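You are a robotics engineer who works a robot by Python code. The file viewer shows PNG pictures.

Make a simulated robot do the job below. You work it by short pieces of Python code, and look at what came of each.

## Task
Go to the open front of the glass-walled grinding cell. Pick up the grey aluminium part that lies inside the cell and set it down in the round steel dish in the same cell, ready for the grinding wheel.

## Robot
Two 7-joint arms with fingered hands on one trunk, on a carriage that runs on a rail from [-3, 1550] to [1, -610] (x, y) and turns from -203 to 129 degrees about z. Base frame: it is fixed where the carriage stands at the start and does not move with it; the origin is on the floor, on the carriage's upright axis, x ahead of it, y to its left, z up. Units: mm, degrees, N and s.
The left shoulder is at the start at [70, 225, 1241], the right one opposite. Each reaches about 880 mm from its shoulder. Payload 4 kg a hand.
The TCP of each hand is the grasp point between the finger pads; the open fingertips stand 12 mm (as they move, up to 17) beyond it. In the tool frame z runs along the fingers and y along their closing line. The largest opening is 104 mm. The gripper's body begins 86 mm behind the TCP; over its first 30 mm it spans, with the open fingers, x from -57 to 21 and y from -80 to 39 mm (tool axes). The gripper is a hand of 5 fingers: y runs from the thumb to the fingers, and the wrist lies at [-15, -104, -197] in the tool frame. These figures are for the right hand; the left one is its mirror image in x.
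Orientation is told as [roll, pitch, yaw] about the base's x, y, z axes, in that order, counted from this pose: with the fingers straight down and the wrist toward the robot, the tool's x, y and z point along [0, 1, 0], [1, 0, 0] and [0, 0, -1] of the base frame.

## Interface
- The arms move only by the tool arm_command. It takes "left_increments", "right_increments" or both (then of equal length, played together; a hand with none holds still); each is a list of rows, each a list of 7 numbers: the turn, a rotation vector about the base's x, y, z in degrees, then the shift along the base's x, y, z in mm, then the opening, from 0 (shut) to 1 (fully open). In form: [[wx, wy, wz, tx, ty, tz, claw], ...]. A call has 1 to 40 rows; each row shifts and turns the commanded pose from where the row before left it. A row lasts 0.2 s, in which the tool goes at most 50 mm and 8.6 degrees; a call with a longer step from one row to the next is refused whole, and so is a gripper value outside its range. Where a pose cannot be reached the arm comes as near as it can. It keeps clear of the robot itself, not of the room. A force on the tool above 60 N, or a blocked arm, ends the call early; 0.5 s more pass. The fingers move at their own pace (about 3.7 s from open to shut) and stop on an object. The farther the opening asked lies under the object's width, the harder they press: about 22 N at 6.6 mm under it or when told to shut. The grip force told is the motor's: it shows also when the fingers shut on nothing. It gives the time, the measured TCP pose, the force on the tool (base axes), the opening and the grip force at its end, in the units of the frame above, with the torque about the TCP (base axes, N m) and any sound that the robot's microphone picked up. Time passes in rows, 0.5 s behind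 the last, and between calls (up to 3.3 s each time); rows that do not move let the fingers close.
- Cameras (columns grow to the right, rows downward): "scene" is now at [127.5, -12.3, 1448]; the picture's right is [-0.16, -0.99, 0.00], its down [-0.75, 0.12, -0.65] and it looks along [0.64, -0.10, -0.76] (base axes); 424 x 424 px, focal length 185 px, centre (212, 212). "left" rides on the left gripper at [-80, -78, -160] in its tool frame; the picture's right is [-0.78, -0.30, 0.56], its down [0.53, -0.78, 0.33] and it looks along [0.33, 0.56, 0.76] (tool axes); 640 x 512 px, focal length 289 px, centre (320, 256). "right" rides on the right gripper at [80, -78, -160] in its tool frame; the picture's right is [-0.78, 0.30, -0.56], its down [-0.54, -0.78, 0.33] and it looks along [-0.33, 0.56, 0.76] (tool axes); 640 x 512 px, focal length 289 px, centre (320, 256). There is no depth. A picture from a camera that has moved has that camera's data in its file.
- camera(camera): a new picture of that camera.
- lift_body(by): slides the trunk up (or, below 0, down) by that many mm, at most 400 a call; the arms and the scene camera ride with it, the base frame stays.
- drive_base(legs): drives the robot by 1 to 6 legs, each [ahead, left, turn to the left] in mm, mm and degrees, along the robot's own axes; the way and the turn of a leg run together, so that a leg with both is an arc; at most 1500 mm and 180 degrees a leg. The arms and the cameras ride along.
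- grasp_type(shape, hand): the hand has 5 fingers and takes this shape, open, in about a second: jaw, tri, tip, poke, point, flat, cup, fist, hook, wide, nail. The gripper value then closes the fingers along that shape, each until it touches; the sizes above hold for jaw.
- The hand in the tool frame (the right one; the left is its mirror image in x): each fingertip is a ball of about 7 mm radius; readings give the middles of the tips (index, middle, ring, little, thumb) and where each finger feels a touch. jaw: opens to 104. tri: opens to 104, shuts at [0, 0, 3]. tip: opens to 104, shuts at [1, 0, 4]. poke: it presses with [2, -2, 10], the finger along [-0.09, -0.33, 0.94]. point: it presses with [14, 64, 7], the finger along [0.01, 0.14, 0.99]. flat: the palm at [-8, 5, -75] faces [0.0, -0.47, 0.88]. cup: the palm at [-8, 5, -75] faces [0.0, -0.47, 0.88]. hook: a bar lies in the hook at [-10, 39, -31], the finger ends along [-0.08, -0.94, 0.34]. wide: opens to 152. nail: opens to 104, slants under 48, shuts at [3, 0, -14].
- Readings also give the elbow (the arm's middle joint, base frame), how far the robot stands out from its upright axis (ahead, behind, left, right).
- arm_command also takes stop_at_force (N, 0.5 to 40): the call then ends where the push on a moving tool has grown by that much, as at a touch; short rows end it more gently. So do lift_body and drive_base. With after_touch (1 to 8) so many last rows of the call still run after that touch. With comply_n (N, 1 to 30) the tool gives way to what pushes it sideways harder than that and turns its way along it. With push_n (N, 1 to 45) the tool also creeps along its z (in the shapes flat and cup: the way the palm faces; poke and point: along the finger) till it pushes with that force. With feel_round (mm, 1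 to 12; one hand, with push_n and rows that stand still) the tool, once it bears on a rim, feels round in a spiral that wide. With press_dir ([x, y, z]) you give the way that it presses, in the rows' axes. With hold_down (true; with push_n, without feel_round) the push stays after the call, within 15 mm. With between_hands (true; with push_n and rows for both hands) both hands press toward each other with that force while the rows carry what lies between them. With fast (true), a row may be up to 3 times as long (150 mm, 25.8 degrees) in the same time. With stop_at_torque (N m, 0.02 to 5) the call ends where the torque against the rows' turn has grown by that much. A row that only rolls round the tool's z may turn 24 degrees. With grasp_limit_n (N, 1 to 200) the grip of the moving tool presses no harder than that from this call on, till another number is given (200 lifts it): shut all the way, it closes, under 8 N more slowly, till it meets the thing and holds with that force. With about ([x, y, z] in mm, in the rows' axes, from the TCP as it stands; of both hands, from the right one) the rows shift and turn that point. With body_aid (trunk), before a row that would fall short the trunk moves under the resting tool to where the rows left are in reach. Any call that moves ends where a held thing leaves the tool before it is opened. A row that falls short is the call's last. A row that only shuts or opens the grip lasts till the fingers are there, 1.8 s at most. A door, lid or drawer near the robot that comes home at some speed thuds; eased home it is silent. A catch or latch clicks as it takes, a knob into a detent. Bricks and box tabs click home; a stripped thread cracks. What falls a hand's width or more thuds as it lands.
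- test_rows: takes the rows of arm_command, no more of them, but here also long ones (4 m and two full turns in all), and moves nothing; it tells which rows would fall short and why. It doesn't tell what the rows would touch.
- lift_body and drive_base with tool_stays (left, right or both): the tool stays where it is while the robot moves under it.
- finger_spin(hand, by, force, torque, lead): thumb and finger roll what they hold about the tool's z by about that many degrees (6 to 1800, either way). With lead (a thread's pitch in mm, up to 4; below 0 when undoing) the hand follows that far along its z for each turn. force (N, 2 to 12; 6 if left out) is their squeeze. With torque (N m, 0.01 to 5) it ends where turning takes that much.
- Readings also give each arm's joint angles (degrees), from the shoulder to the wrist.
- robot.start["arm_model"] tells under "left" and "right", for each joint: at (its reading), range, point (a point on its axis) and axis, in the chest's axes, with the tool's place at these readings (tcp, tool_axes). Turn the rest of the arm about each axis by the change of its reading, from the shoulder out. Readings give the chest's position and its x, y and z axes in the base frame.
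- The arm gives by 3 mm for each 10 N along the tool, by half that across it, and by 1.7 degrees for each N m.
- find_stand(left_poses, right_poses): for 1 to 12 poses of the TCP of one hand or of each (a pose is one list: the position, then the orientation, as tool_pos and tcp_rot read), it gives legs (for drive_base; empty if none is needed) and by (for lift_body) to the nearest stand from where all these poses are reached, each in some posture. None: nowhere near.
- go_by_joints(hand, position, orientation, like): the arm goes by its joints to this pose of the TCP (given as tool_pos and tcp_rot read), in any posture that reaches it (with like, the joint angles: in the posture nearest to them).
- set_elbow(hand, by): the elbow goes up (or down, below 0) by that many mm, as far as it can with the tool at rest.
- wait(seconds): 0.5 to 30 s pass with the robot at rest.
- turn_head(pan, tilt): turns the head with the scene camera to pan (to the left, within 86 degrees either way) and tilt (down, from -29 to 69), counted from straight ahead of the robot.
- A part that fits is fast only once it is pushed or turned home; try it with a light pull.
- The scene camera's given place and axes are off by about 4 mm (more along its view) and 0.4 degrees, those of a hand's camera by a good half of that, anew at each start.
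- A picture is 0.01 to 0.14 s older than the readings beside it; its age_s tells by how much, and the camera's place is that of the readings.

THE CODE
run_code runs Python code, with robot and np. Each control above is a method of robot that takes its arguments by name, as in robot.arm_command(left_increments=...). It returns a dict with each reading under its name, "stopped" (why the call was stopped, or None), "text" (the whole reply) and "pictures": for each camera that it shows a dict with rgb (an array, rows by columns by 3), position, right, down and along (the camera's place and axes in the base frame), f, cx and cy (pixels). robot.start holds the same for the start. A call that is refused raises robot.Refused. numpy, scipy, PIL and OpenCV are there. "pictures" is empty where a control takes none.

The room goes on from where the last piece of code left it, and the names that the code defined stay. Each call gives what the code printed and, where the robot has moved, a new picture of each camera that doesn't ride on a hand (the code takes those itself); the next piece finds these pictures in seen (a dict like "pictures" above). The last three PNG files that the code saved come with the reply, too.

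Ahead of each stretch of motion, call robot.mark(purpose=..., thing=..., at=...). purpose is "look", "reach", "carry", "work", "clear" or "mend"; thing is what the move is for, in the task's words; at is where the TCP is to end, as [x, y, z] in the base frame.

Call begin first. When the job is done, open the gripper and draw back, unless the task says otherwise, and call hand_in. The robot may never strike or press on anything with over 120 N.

Request:
begin()

```text
The code runs in /workdir/runs/start0.
t: 0.0
left_tool_pos: [486.5, 157.1, 1110.0]
left_tcp_rot: [-0.1, 0.1, 0.1]
left_force: [0.6, 0.5, 0.0]
left_torque: [-0.02, -0.01, 0.0]
left_finger_gap: 103.7
left_grasp_force: 0.1
left_shape: jaw
left_fingertips: [[-5.9, 57.3, 3.3], [10.5, 59.1, 3.7], [28.8, 60.0, 0.1], [42.2, 57.0, -19.5], [-0.4, -58.8, 1.6]]
left_joint angles: [64.4, 40.7, -46.3, 128.6, 51.2, -110.0, 62.8]
left_elbow: [317.3, 434.9, 1140.2]
right_tool_pos: [431.8, -313.2, 1197.1]
right_tcp_rot: [0.0, -0.1, 0.0]
right_force: [-0.5, -0.5, 1.0]
right_torque: [-0.03, 0.0, -0.02]
right_finger_gap: 103.9
right_grasp_force: 0.0
right_shape: jaw
right_fingertips: [[6.0, 58.5, 2.7], [-11.8, 58.6, 4.2], [-29.0, 59.4, -0.3], [-42.7, 57.3, -18.5], [-0.2, -58.9, 2.0]]
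right_joint angles: [0.3, 110.8, 22.2, 129.7, -87.1, 67.0, -130.6]
right_elbow: [90.3, -541.8, 1370.4]
trunk travel left (down, up): [-736.0, 204.0]
robot x, y, heading: [0.9, 1.3, 0.1]
stands out: [562.0, 228.0, 1771.0, 830.0]
chest position: [-0.9, -0.7, 1240.9]
chest axes: [[1.0, 0.0, 0.0], [0.0, 1.0, 0.0], [0.0, 0.0, 1.0]]
head pan, tilt: [-9.0, 49.2]
at 0 s; pictures: scene
```

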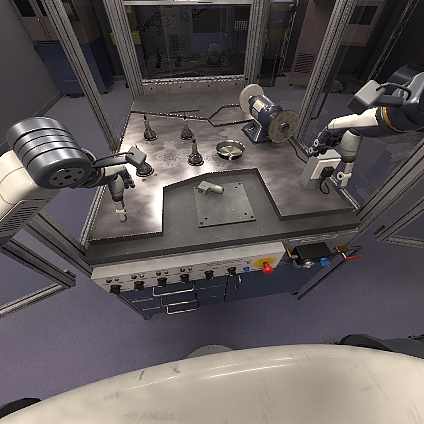

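```python
from PIL import Image
import json
print(robot.start.keys())
for k,v in robot.start.items():
    if k not in('pictures','text'): print(k,v)
p=robot.start['pictures']['scene']
print({k:v for k,v in p.items() if k!='rgb'})
def save(p,name,box=None,s=3):
    im=Image.fromarray(np.asarray(p['rgb']).astype('uint8'))
    if box: im=im.crop(box)
    im=im.resize((int(im.width*s),int(im.height*s)),Image.LANCZOS); im.save(name)
save(p,'s0.png',None,2.5)
L=robot.camera(camera='left'); R=robot.camera(camera='right')
print(L['text'])
pl=L['pictures']['left']; pr=R['pictures']['right']
save(pl,'l0.png',None,1.6); save(pr,'r0.png',None,1.6)
```

```text
dict_keys(['stopped', 'text', 't', 'left_tool_pos', 'left_tcp_rot', 'left_force', 'left_torque', 'left_finger_gap', 'left_grasp_force', 'left_shape', 'left_fingertips', 'left_joint angles', 'left_elbow', 'right_tool_pos', 'right_tcp_rot', 'right_force', 'right_torque', 'right_finger_gap', 'right_grasp_force', 'right_shape', 'right_fingertips', 'right_joint angles', 'right_elbow', 'trunk travel left (down, up)', 'robot x, y, heading', 'stands out', 'chest position', 'chest axes', 'head pan, tilt', 'pictures', 'arm_model'])
stopped None
t 0.0
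left_tool_pos [486.5, 157.1, 1110.0]
left_tcp_rot [-0.1, 0.1, 0.1]
left_force [0.6, 0.5, 0.0]
left_torque [-0.02, -0.01, 0.0]
left_finger_gap 103.7
left_grasp_force 0.1
left_shape jaw
left_fingertips [[-5.9, 57.3, 3.3], [10.5, 59.1, 3.7], [28.8, 60.0, 0.1], [42.2, 57.0, -19.5], [-0.4, -58.8, 1.6]]
left_joint angles [64.4, 40.7, -46.3, 128.6, 51.2, -110.0, 62.8]
left_elbow [317.3, 434.9, 1140.2]
right_tool_pos [431.8, -313.2, 1197.1]
right_tcp_rot [0.0, -0.1, 0.0]
right_force [-0.5, -0.5, 1.0]
right_torque [-0.03, 0.0, -0.02]
right_finger_gap 103.9
right_grasp_force 0.0
right_shape jaw
right_fingertips [[6.0, 58.5, 2.7], [-11.8, 58.6, 4.2], [-29.0, 59.4, -0.3], [-42.7, 57.3, -18.5], [-0.2, -58.9, 2.0]]
right_joint angles [0.3, 110.8, 22.2, 129.7, -87.1, 67.0, -130.6]
right_elbow [90.3, -541.8, 1370.4]
trunk travel left (down, up) [-736.0, 204.0]
robot x, y, heading [0.9, 1.3, 0.1]
stands out [562.0, 228.0, 1771.0, 830.0]
chest position [-0.9, -0.7, 1240.9]
chest axes [[1.0, 0.0, 0.0], [0.0, 1.0, 0.0], [0.0, 0.0, 1.0]]
head pan, tilt [-9.0, 49.2]
arm_model {'left': {'at': [64.42, 40.67, -46.34, 128.58, 51.25, -110.0, 62.81], 'range': [[-66.0, 170.0], [-23.0, 147.0], [-147.0, 147.0], [2.0, 144.0], [-164.0, 164.0], [-115.0, 115.0], [-172.0, 172.0]], 'point': [[70.0, 155.0, 0.0], [70.0, 225.0, 0.0], [139.8, 291.5, -33.4], [317.1, 435.6, -103.0], [351.0, 353.4, -48.4], [381.2, 171.6, 67.3], [414.2, 171.6, 23.4]], 'axis': [[0.0, -1.0, 0.0], [0.4318, 0.0, 0.902], [-0.6841, -0.6517, 0.3275], [0.0934, -0.5237, -0.8468], [-0.1388, 0.8353, -0.5319], [-0.7104, -0.4582, -0.5342], [-0.6009, -0.0003, 0.7993]], 'slides': [False, False, False, False, False, False, False], 'tcp': [485.4, 156.6, -130.0], 'tool_axes': [[-0.0013, 1.0, -0.0006], [1.0, 0.0013, -0.0011], [-0.0011, -0.0006, -1.0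]]}, 'right': {'at': [0.31, 110.77, 22.17, 129.66, -87.07, 67.04, -130.59], 'range': [[-66.0, 170.0], [-23.0, 147.0], [-147.0, 147.0], [2.0, 144.0], [-164.0, 164.0], [-115.0, 115.0], [-172.0, 172.0]], 'point': [[70.0, -155.0, 0.0], [70.0, -225.0, 0.0], [69.8, -320.4, 36.2], [87.8, -540.2, 127.7], [172.5, -481.3, 142.8], [327.6, -329.0, 153.5], [360.7, -328.9, 109.6]], 'axis': [[0.0, -1.0, 0.0], [-1.0, 0.0, -0.0055], [-0.002, -0.935, 0.3547], [-0.3821, 0.3284, 0.8638], [0.7127, 0.6998, 0.0492], [-0.6071, 0.6504, -0.4566], [0.6017, 0.0009, -0.7987]], 'slides': [False, False, False, False, False, False, False], 'tcp': [432.0, -313.8, -43.7], 'tool_axes': [[-0.0008, 1.0, 0.0005], [1.0, 0.0008, -0.0002], [-0.0002, 0.0005, -1.0]]}}
{'position': array([ 127.5,  -12.3, 1448. ]), 'right': array([-0.1566, -0.9877,  0.    ]), 'down': array([-0.7482,  0.1187, -0.6528]), 'along': array([ 0.6448, -0.1023, -0.7575]), 'f': 184.7, 'cx': 212.0, 'cy': 212.0, 'age_s': 0.036}
taken
at 0 s; pictures: s0.png, l0.png, r0.png
```

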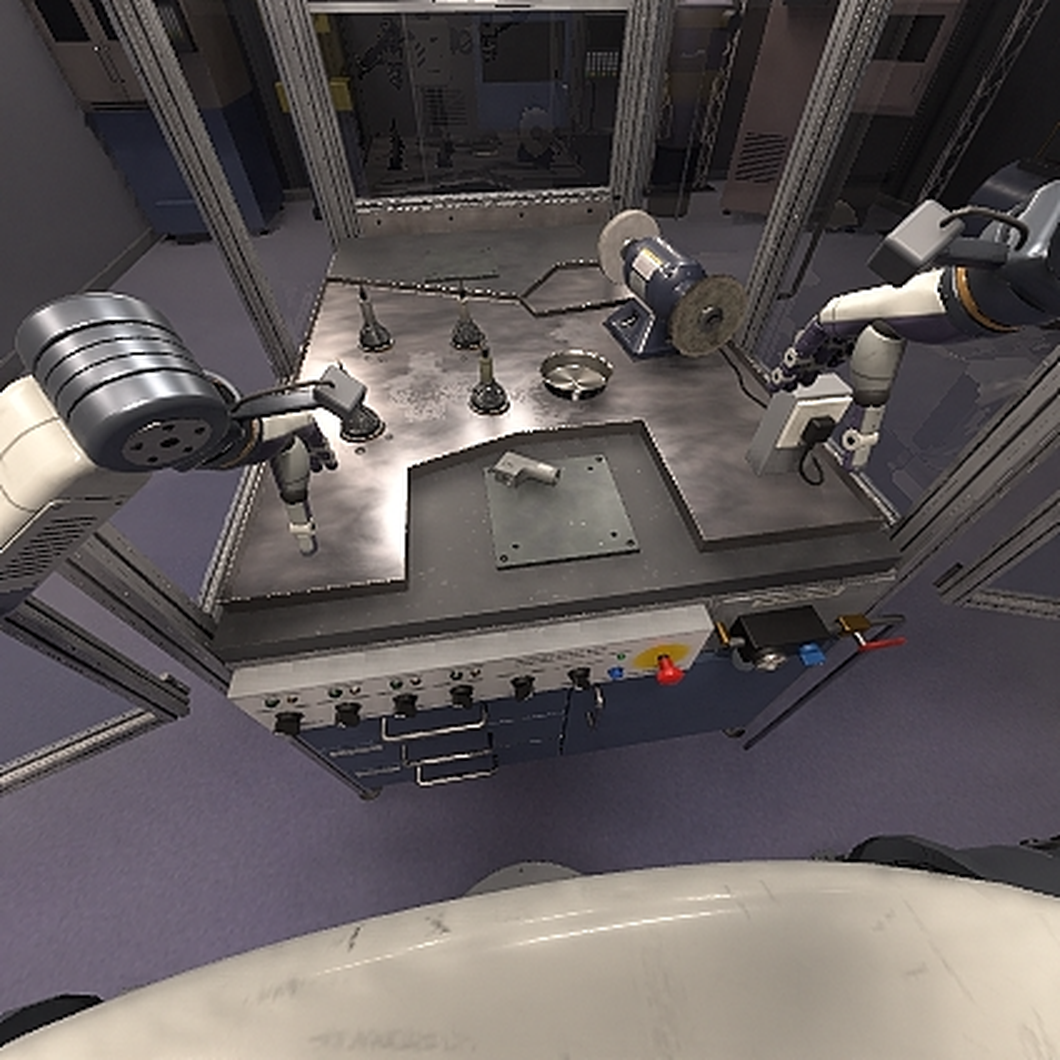

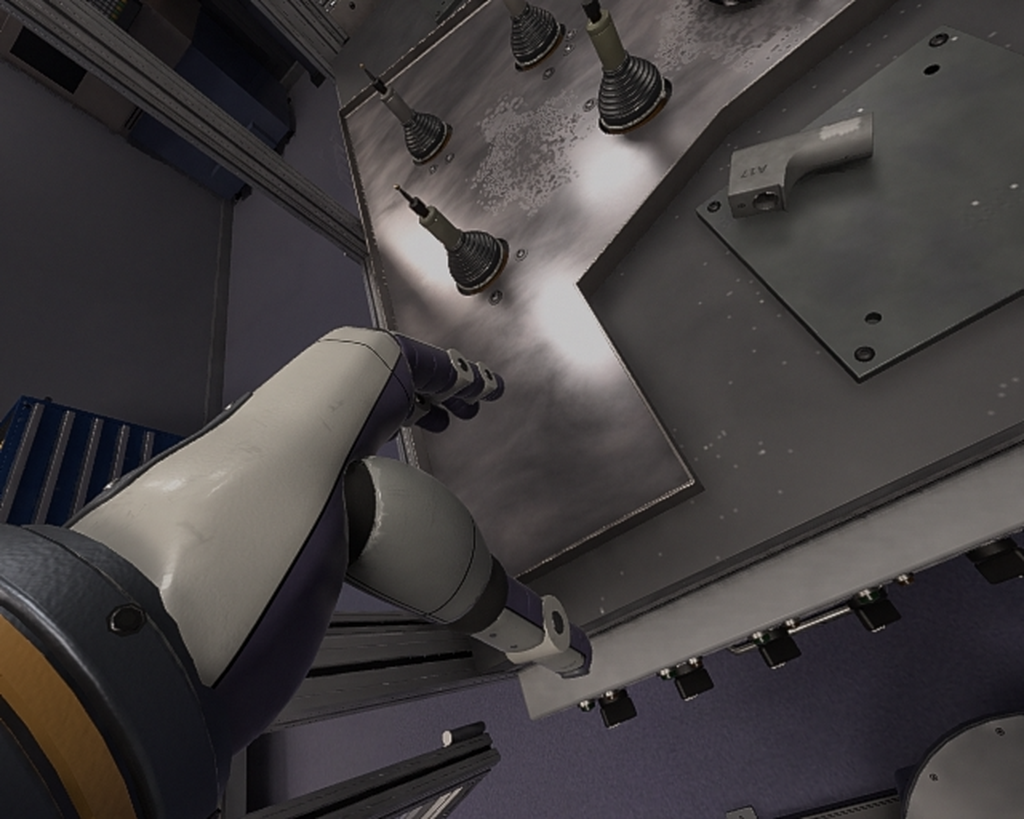

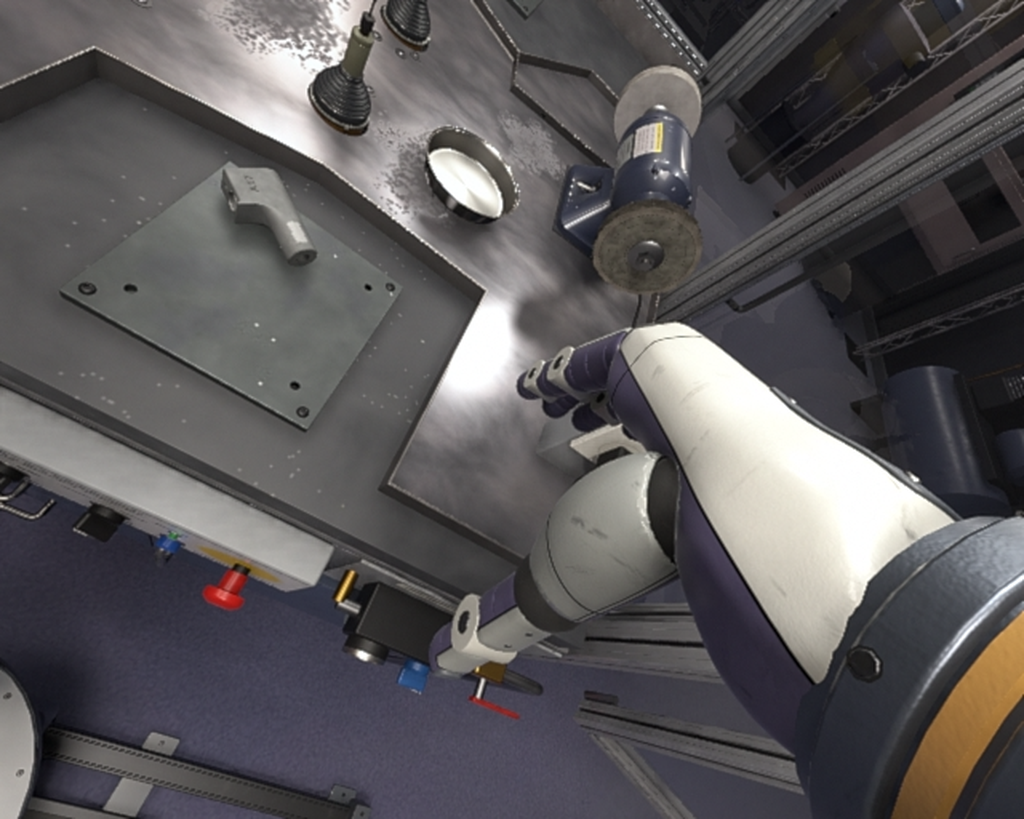

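```python
from PIL import ImageDraw
ps=p
def ray(p,u,v):
    d=np.array(p['along'])+np.array(p['right'])*(u-p['cx'])/p['f']+np.array(p['down'])*(v-p['cy'])/p['f']
    return np.array(p['position'],float),d/np.linalg.norm(d)
def tri(*obs):
    A=np.zeros((3,3));b=np.zeros(3);rs=[]
    for p,u,v in obs:
        o,d=ray(p,u,v);M=np.eye(3)-np.outer(d,d);A+=M;b+=M@o;rs.append((o,M))
    x=np.linalg.solve(A,b)
    return x.round(1),[round(float(np.linalg.norm(M@(x-o))),1) for o,M in rs]
def onz(p,u,v,z):
    o,d=ray(p,u,v);return (o+d*(z-o[2])/d[2]).round(1)
def proj(p,X):
    d=np.array(X,float)-p['position'];z=d@p['along']
    return np.array([p['cx']+p['f']*(d@p['right'])/z,p['cy']+p['f']*(d@p['down'])/z])
def zoom(p,name,box,s=8,step=10,pts=None,gain=1.0):
    a=np.clip(255*(np.asarray(p['rgb'])/255.)**(1/gain),0,255).astype('uint8')
    im=Image.fromarray(a).crop(box)
    im=im.resize((int(im.width*s),int(im.height*s)),Image.BICUBIC)
    dr=ImageDraw.Draw(im)
    for u in range((box[0]//step+1)*step,box[2],step):
        x=(u-box[0])*s; dr.line([(x,0),(x,8)],fill=(255,255,0)); dr.text((x+2,8),str(u),fill=(255,255,0))
    for v in range((box[1]//step+1)*step,box[3],step):
        y=(v-box[1])*s; dr.line([(0,y),(8,y)],fill=(255,255,0)); dr.text((10,y-4),str(v),fill=(255,255,0))
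    if pts is not None:
        for X in pts:
            u,v=proj(p,X);x=(u-box[0])*s;y=(v-box[1])*s
            dr.ellipse([x-2,y-2,x+2,y+2],fill=(255,0,0))
    im.save(name)
zoom(ps,'a.png',(180,130,270,235),10)
zoom(pl,'b.png',(430,45,560,155),8,gain=1.3)
zoom(pr,'c.png',(115,85,225,185),9)
# plate corners
print(tri((ps,497/2.5,569/2.5),(pl,859/1.6,378/1.6),(pr,60/1.6,291/1.6)))
print(tri((ps,503/2.5,559/2.5),(pl,864/1.6,353/1.6),(pr,87/1.6,288/1.6)))
print(tri((pl,873/1.6,318/1.6),(pr,130/1.6,288/1.6)))
print(tri((pl,938/1.6,40/1.6),(pr,390/1.6,287/1.6)))
print(tri((pl,932/1.6,69/1.6),(pr,368/1.6,288/1.6)))
```

```text
(array([532.6, -21.1, 892.2]), [6.1, 4.3, 2.0])
(array([545.1, -32.6, 896.9]), [5.3, 4.0, 1.7])
(array([566. , -49.5, 892.8]), [0.1, 0.1])
(array([ 743.9, -225.4,  892.1]), [0.3, 0.3])
(array([ 723.5, -206. ,  891.2]), [0.4, 0.4])
at 0 s; pictures: a.png, b.png, c.png
```

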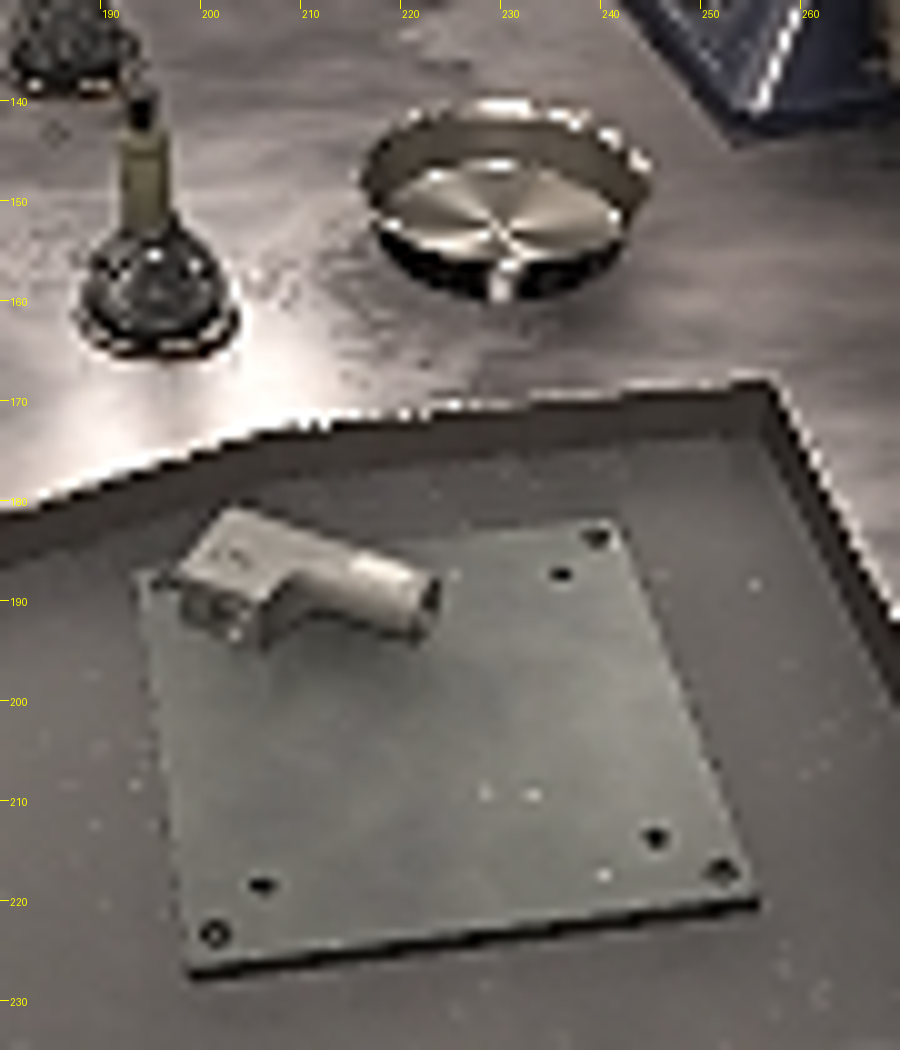

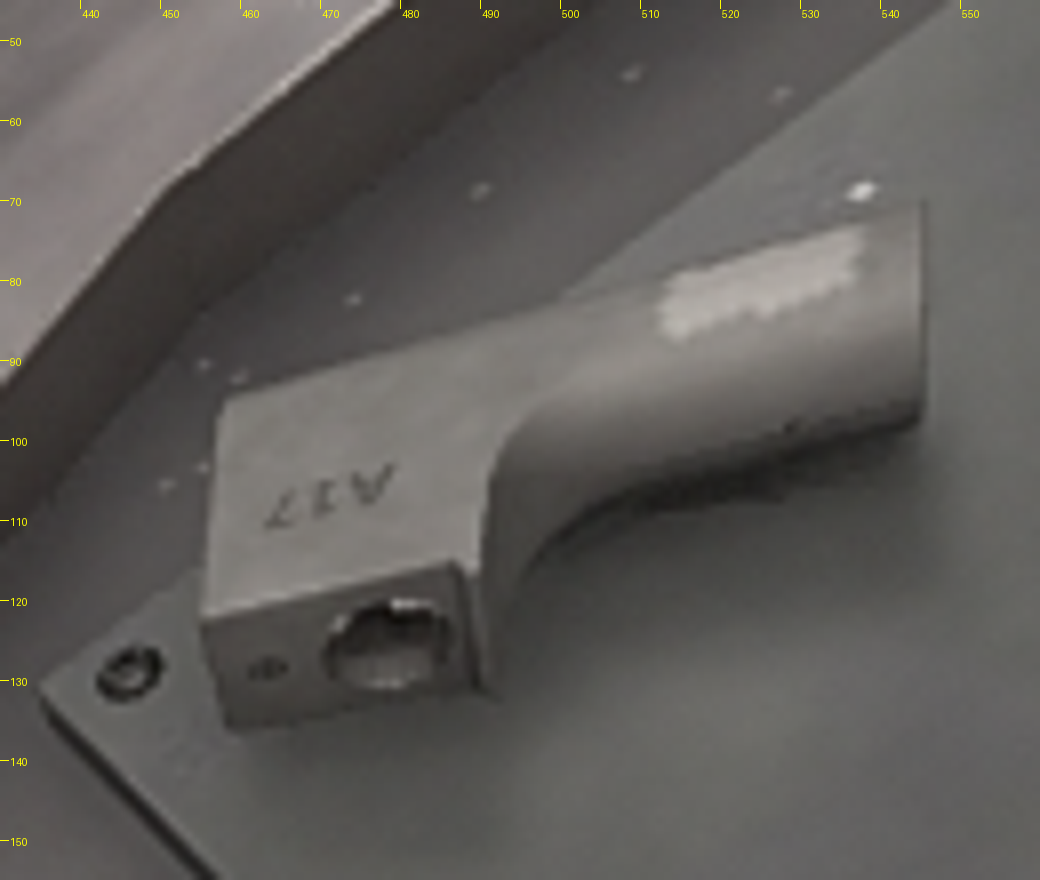

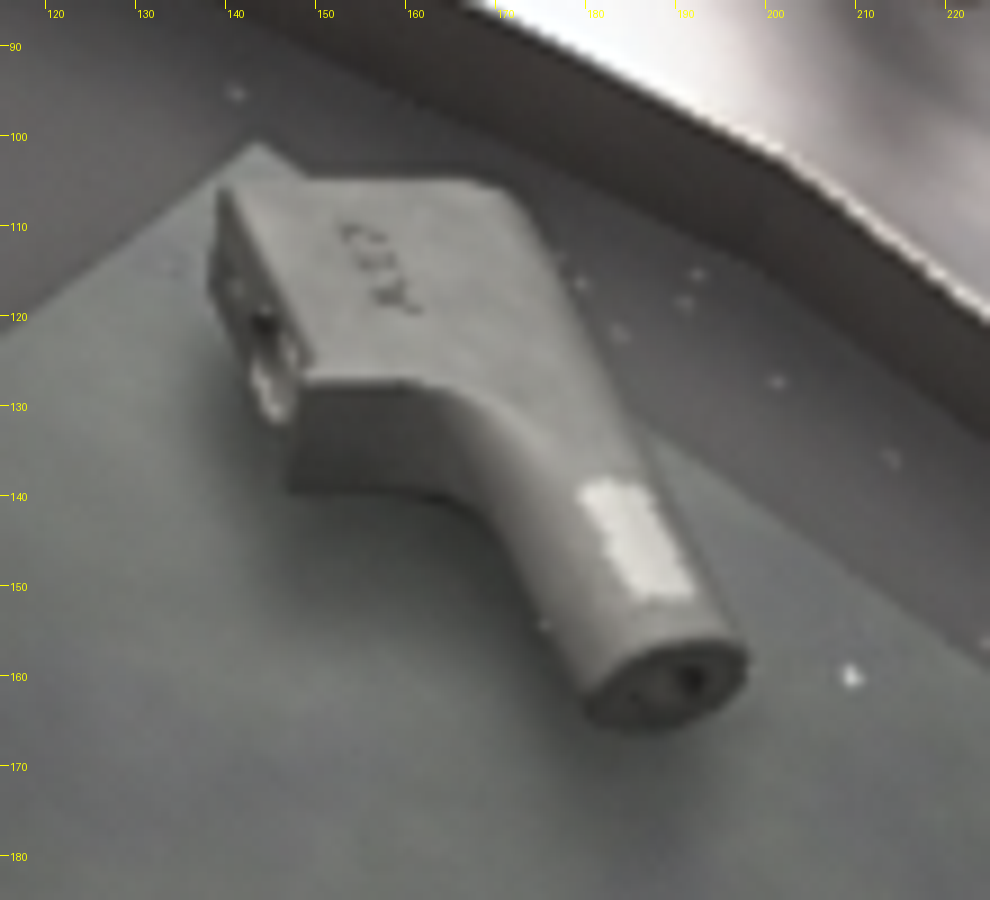

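```python
print('top front-left',tri((pl,455.3,122.3),(pr,139.8,105.3)))
print('top front-right',tri((pl,487,115),(pr,150,125.5)))
print('bot front-left',tri((pl,458.5,136.3),(pr,138,117.5)))
print('bot front-right',tri((pl,492,131.5),(pr,147,139.5)))
print('top back-left',tri((pl,457.5,95.3),(pr,169,105.3)))
print('A17',tri((pl,470.5,107),(pr,156.5,114.5)))
print('patch',tri((pl,525,80),(pr,185.5,145)))
print('white spot',tri((pl,537.7,68.7),(pr,209.5,160)))
print('plate corner',tri((pl,435,131),(pr,143.5,100.7)))
print('ledge corner top',tri((pl,451,68.5),(pr,202,102.7)))
print('ledge corner bottom',tri((pl,455,83.5),(pr,199,114.5)))
print('ledge corner top2',tri((pl,578/1.6,285/1.6),(pr,96/1.6,47/1.6)))
zoom(pr,'c.png',(250,65,340,155),10)
zoom(pl,'b.png',(340,0,500,100),6,gain=1.3)
# ortho views
import cv2
def ortho(p,z,xr,yr,s=3,gain=1.0):
    xs=np.arange(xr[1],xr[0],-1/s); ys=np.arange(yr[1],yr[0],-1/s)
    X,Y=np.meshgrid(xs,ys,indexing='ij'); D=np.stack([X,Y,np.full_like(X,z)],-1)-p['position']
    zz=D@p['along'];u=p['cx']+p['f']*(D@p['right'])/zz-.5;v=p['cy']+p['f']*(D@p['down'])/zz-.5
    a=cv2.remap(np.asarray(p['rgb']).astype('uint8'),u.astype('float32'),v.astype('float32'),cv2.INTER_CUBIC)
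    a=np.clip(255*(a/255.)**(1/gain),0,255).astype('uint8')
    im=Image.fromarray(a);dr=ImageDraw.Draw(im)
    for x in range((xr[0]//20+1)*20,xr[1],20):
        r=(xr[1]-x)*s;dr.line([(0,r),(8,r)],fill=(255,255,0));dr.text((10,r-5),str(x),fill=(255,255,0))
    for y in range((yr[0]//20+1)*20,yr[1],20):
        c=(yr[1]-y)*s;dr.line([(c,0),(c,8)],fill=(255,255,0));dr.text((c-8,10),str(y),fill=(255,255,0))
    return im
def side(ims,name):
    W=sum(i.width for i in ims);H=max(i.height for i in ims);o=Image.new('RGB',(W,H));x=0
    for i in ims:o.paste(i,(x,0));x+=i.width
    o.save(name)
side([ortho(pl,916,(660,830),(-190,-10),3,1.3),ortho(pr,916,(660,830),(-190,-10),3)],'a.png')
```

```text
top front-left (array([715.1, -33.6, 923.7]), [0.1, 0.1])
top front-right (array([693.2, -64.4, 923.5]), [0.2, 0.2])
bot front-left (array([715.6, -32.7, 894.4]), [0.2, 0.2])
bot front-right (array([689.2, -65.4, 893.2]), [0.1, 0.1])
top back-left (array([752.7, -59.7, 924.4]), [0.3, 0.3])
A17 (array([719.4, -58.7, 925. ]), [0.4, 0.4])
patch (array([ 702.9, -119.7,  923.9]), [0.1, 0.1])
white spot (array([ 733.2, -156.9,  891.7]), [0.1, 0.1])
plate corner (array([755.3, -16.5, 890.9]), [0.2, 0.2])
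ledge corner top (array([819.2, -86.3, 912.7]), [0.2, 0.2])
ledge corner bottom (array([821.1, -87.4, 880.9]), [0.4, 0.4])
ledge corner top2 (array([750.7, 113.9, 913.4]), [1.7, 1.7])
at 0 s; pictures: c.png, b.png, a.png
```

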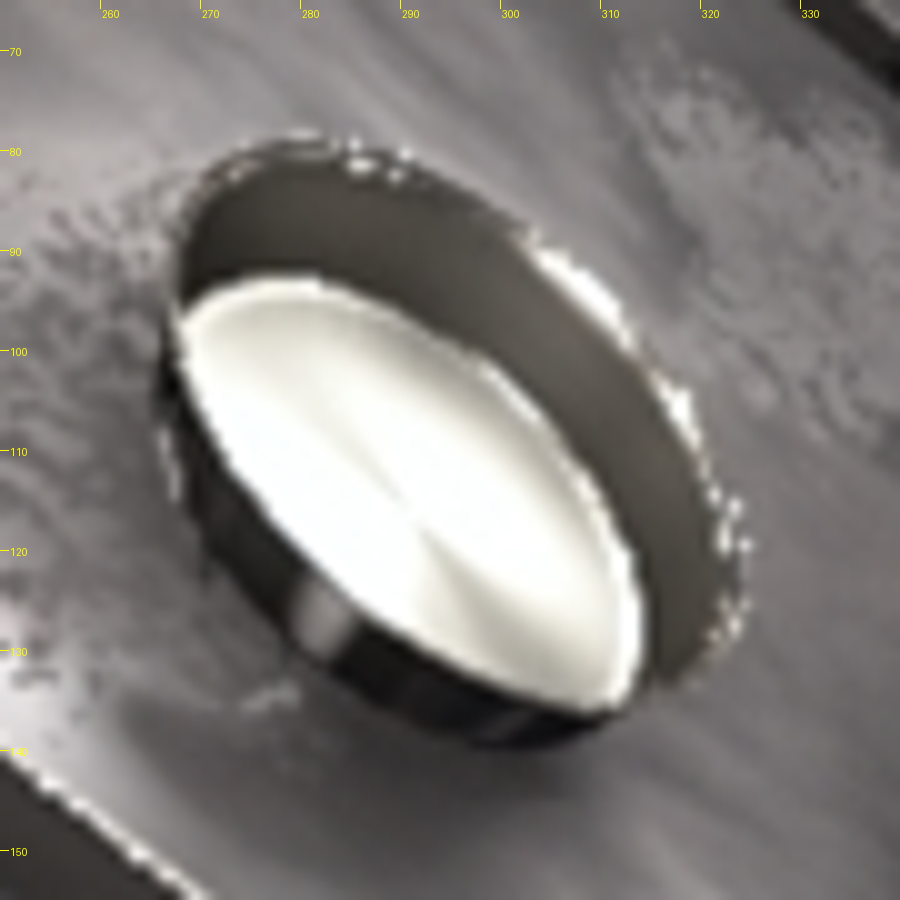

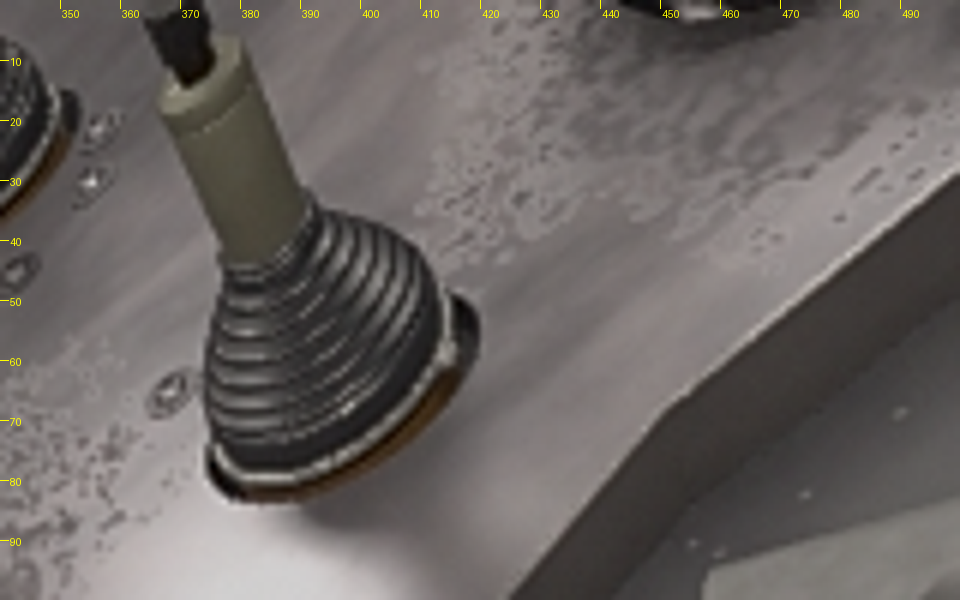

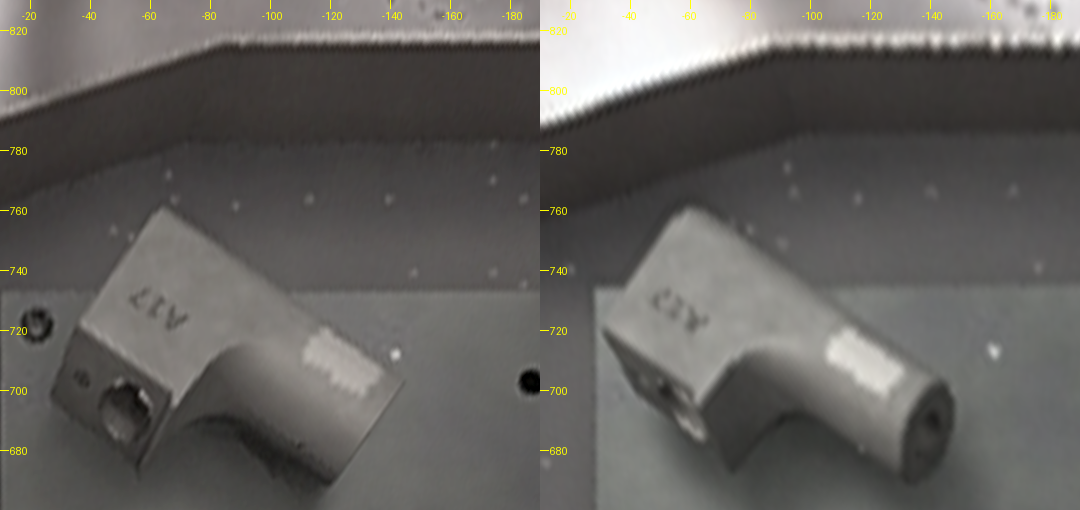

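```python
from scipy.optimize import least_squares
from scipy.spatial.transform import Rotation as Rot
# calibrate the scene camera against hand-camera points
P3=[(566,-49.5,892),(743.9,-225.4,892),(723.5,-206,892),(755.3,-16.5,891),(719.4,-58.7,925),(702.9,-119.7,924),(819.2,-86.3,912.7),tuple(onz(pr,294/1.6,385/1.6,892)),tuple(onz(pr,303/1.6,412/1.6,892)),tuple(onz(pr,484/1.6,291/1.6,913))]
P2=[(206.2,218.5),(239.7,183.6),(236.1,187.3),(193.5,187),(203,185.5),(217.7,186.7),(206.5,173),(245.6,213.7),(252,217),(256.7,167.8)]
for a,b in zip(P3,P2):print(a,(proj(ps,a)-b).round(2))
def adj(p,x):
    R=Rot.from_rotvec(x[:3],degrees=True).as_matrix();q=dict(p)
    for k in('right','down','along'):q[k]=R@p[k]
    q['position']=p['position']+x[3:];return q
f=lambda x:np.r_[np.concatenate([(proj(adj(ps,x),a)-b)/.3 for a,b in zip(P3,P2)]),x[:3]/.4,x[3:]/4]
sol=least_squares(f,np.zeros(6));print(sol.x,np.abs(sol.fun).max());ps2=adj(ps,sol.x)
print('dish centre',tri((ps2,230,153),(pr,291,116.5)),onz(pr,291,116.5,915),onz(ps2,230,153,915))
rimR=[(280,78.5),(270,85),(267.5,96),(272,109),(282,122.5),(296,132),(308,135.5),(318,133.5),(324,122),(318.5,105.5),(308,93),(291,81)]
rimS=[(216,148),(221,141.7),(230,140.5),(241,143.3),(245,148),(241,153.5),(231,156),(220,153.3)]
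def fr(x):
    return [np.linalg.norm(onz0(p,u,v,x[2])[:2]-x[:2])-x[3] for p,l in((pr,rimR),(ps2,rimS)) for u,v in l]
def onz0(p,u,v,z):
    o,d=ray(p,u,v);return (o+d*(z-o[2])/d[2])
s2=least_squares(fr,[930,-220,945,65]);print(s2.x,np.round(s2.fun,1))
print('spindle top olive',tri((pl,373.5,11),(pr,364/1.6,33/1.6)),tri((ps2,194.3,143),(pr,364/1.6,33/1.6)))
side([ortho(ps2,s2.x[2],(830,1030),(-320,-130),3),ortho(pr,s2.x[2],(830,1030),(-320,-130),3)],'b.png')
side([ortho(pl,924,(660,800),(-180,-10),3,1.3),ortho(pr,924,(660,800),(-180,-10),3)],'a.png')
zoom(ps,'c.png',(110,0,340,200),5,20,gain=1.3)
```

```text
(566, -49.5, 892) [-2.53  1.45]
(743.9, -225.4, 892) [-2.66  1.25]
(723.5, -206, 892) [-2.17  0.99]
(755.3, -16.5, 891) [-2.53  1.19]
(719.4, -58.7, 925) [-2.06  1.26]
(702.9, -119.7, 924) [-1.91  1.3 ]
(819.2, -86.3, 912.7) [-2.07  0.97]
(np.float64(567.0), np.float64(-205.1), np.float64(892.0)) [-2.59  1.17]
(np.float64(547.1), np.float64(-226.7), np.float64(892.0)) [-2.2  1.1]
(np.float64(817.6), np.float64(-326.3), np.float64(913.0)) [-2.4   1.42]
[ 0.41639747  0.16431185  0.34177268 -0.93700122  2.76518015 -1.35166127] 1.2357419249215695
dish centre (array([ 971.6, -230.6,  908.6]), [0.2, 0.2]) [ 963.  -230.6  915. ] [ 961.2 -228.   915. ]
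[ 970.74405825 -229.97570559  938.99557626   74.67932493] [ 1.8 -2.6 -1.2  0.1  2.5  1.2  0.2 -0.7  0.2  0.2 -1.1  1.7 -1.2  2.
 -1.1 -0.9  0.5 -1.7  0.3 -0.4]
spindle top olive (array([ 940.2,  -44.6, 1000. ]), [0.2, 0.2]) (array([ 935.4,  -46.2, 1001.9]), [0.7, 0.7])
at 0 s; pictures: b.png, a.png, c.png
```

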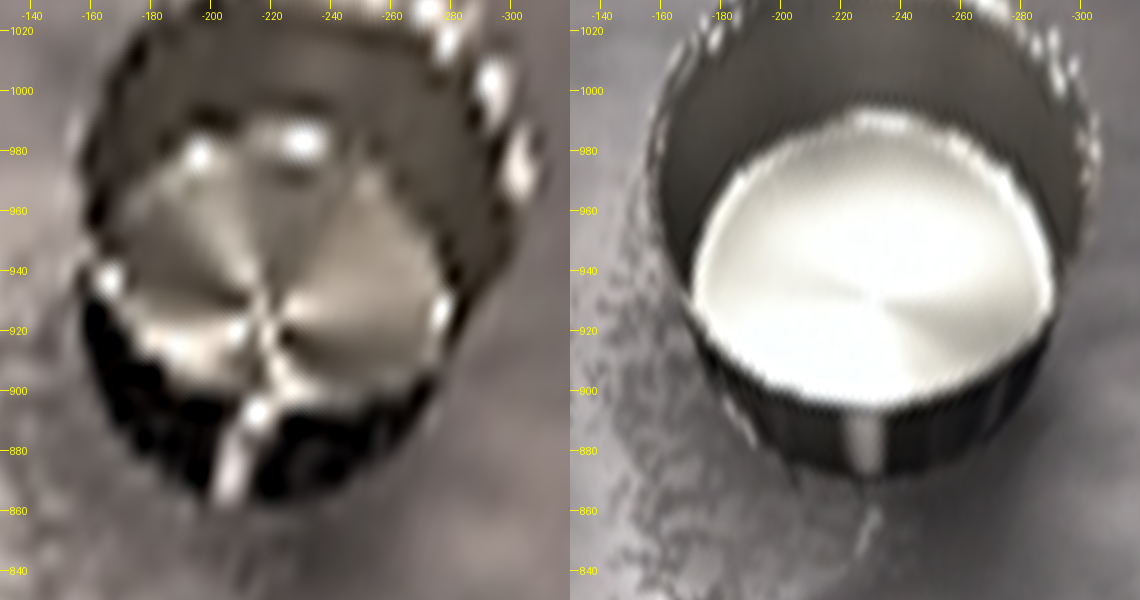

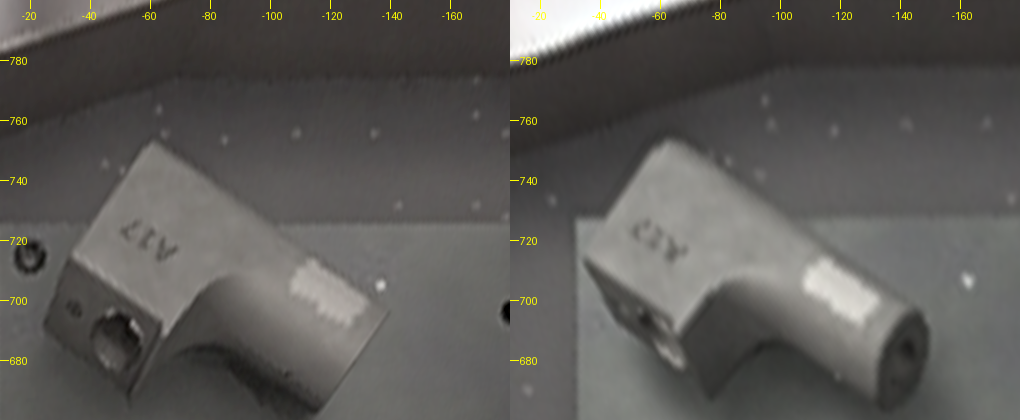

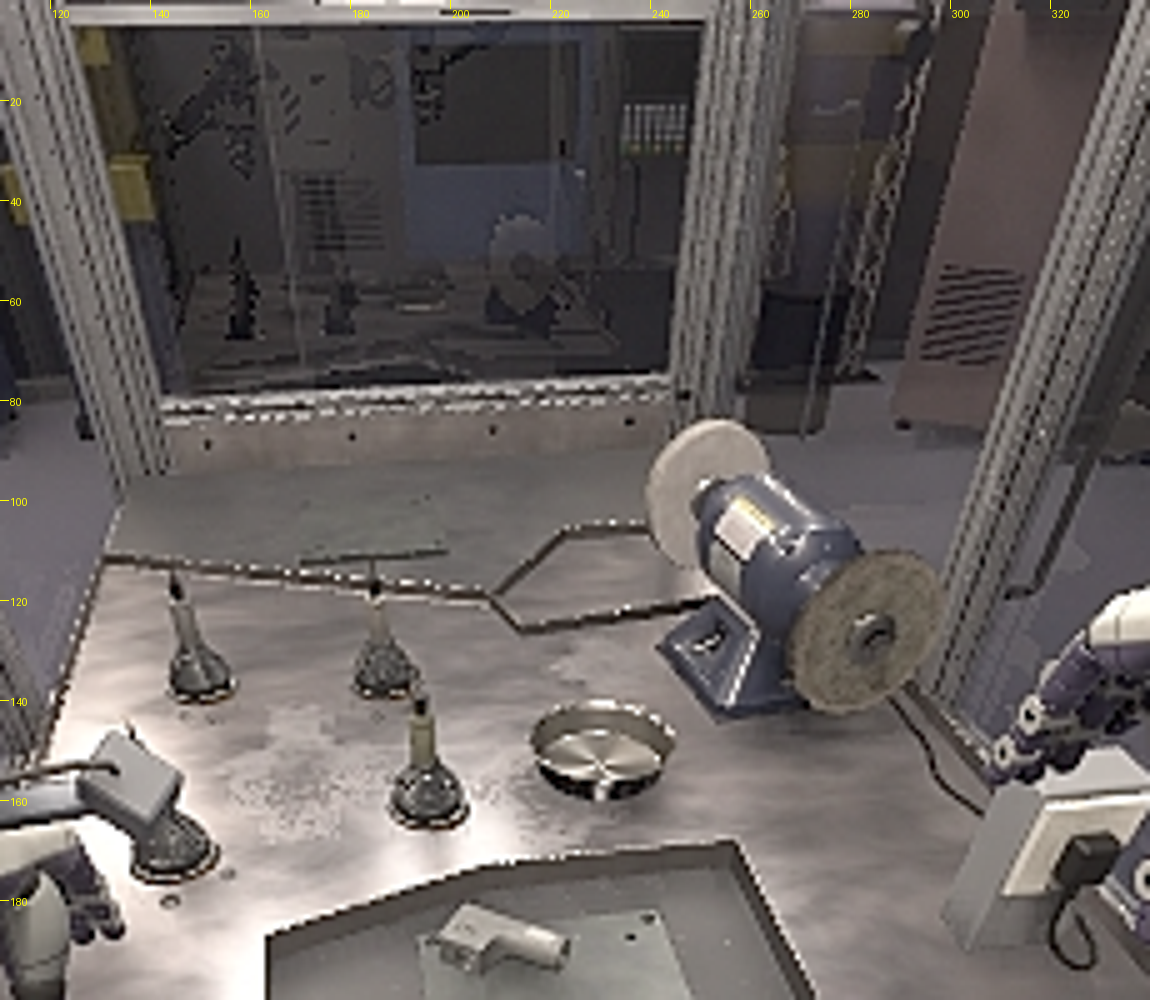

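```python
print('wheel hub',tri((ps2,285,126.5),(pr,648/1.6,258/1.6)))
print('wheel edges', [onz0(ps2,u,v,1030).round() for u,v in((268,131),(299,121))])
print('spindle tip',tri((ps2,193.7,134),(pr,374/1.6,2/1.6)))
print('ledge front L',tri((ps2,406/2.5,580/2.5),(pl,694/1.6,483/1.6)),onz(pl,694/1.6,483/1.6,913),onz(pl,517/1.6,578/1.6,913))
print('ledge front R',onz(pr,388/1.6,484/1.6,913),onz(ps2,884/2.5,518/2.5,913),onz(ps2,220/2.5,600/2.5,913))
print('panel corner',tri((ps2,228/2.5,697/2.5),(pl,530/1.6,718/1.6)))
print('L hinge',tri((ps2,165/2.5,680/2.5),(pl,447/1.6,738/1.6)))
print('L door corner',tri((ps2,187/2.5,712/2.5),(pl,498/1.6,758/1.6)))
print('R door corner',tri((ps2,940/2.5,595/2.5),(pr,578/1.6,720/1.6)))
print('estop',tri((ps2,670/2.5,675/2.5),(pr,224/1.6,597/1.6)))
for h in('left','right'):
  for pit in(0,-10):
    for yw in(-35,-15,0):
        poses=[[715,-90,910,0,pit,-35],[715,-90,1030,0,pit,-35],[965,-230,935,0,pit,yw],[965,-230,1020,0,pit,yw]]
        r=robot.find_stand(**{h+'_poses':poses});print(h,pit,yw,r['text'])
zoom(ps,'a.png',(0,150,140,340),6,20,gain=1.5)
zoom(ps,'b.png',(284,100,424,290),6,20,gain=1.5)
zoom(pl,'c.png',(130,340,400,512),4,20,gain=1.7)
```

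```text
wheel hub (array([ 952.5, -488.3, 1035.2]), [1.7, 1.7])
wheel edges [array([ 936., -398., 1030.]), array([1012., -590., 1030.])]
spindle tip (array([ 931.5,  -47.3, 1043.3]), [2.8, 2.8])
ledge front L (array([517.7, 113.4, 907.9]), [2.5, 2.5]) [515.5 115.2 913. ] [514.6 284.5 913. ]
ledge front R [ 517.6 -330.9  913. ] [ 516.8 -618.5  913. ] [520.6 358.4 913. ]
panel corner (array([417.7, 360.6, 834.1]), [1.0, 1.0])
L hinge (array([424.7, 409.5, 893.4]), [2.0, 2.0])
L door corner (array([397.8, 397. , 849.2]), [0.2, 0.2])
R door corner (array([ 400.3, -665.5,  863.7]), [5.5, 5.5])
estop (array([ 384.1, -265. ,  755.5]), [1.7, 1.7])
left 0 -35 legs: None
by: None
left 0 -15 legs: None
by: None
left 0 0 legs: None
by: None
left -10 -35 legs: None
by: None
left -10 -15 legs: [[0.3, -150.7, 0.0], [0.0, 0.0, -60.0]]
by: -100.0
left -10 0 legs: [[0.4, -223.2, 0.0], [0.0, 0.0, -60.0]]
by: -100.0
right 0 -35 legs: None
by: None
right 0 -15 legs: None
by: None
right 0 0 legs: None
by: None
right -10 -35 legs: [[0.1, -73.2, 0.0], [0.0, 0.0, 60.0]]
by: -100.0
right -10 -15 legs: [[0.1, -73.2, 0.0], [0.0, 0.0, 60.0]]
by: -100.0
right -10 0 legs: [[0.3, -148.2, 0.0], [0.0, 0.0, 60.0]]
by: -100.0
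at 0 s; pictures: scene, a.png, b.png, c.png
```

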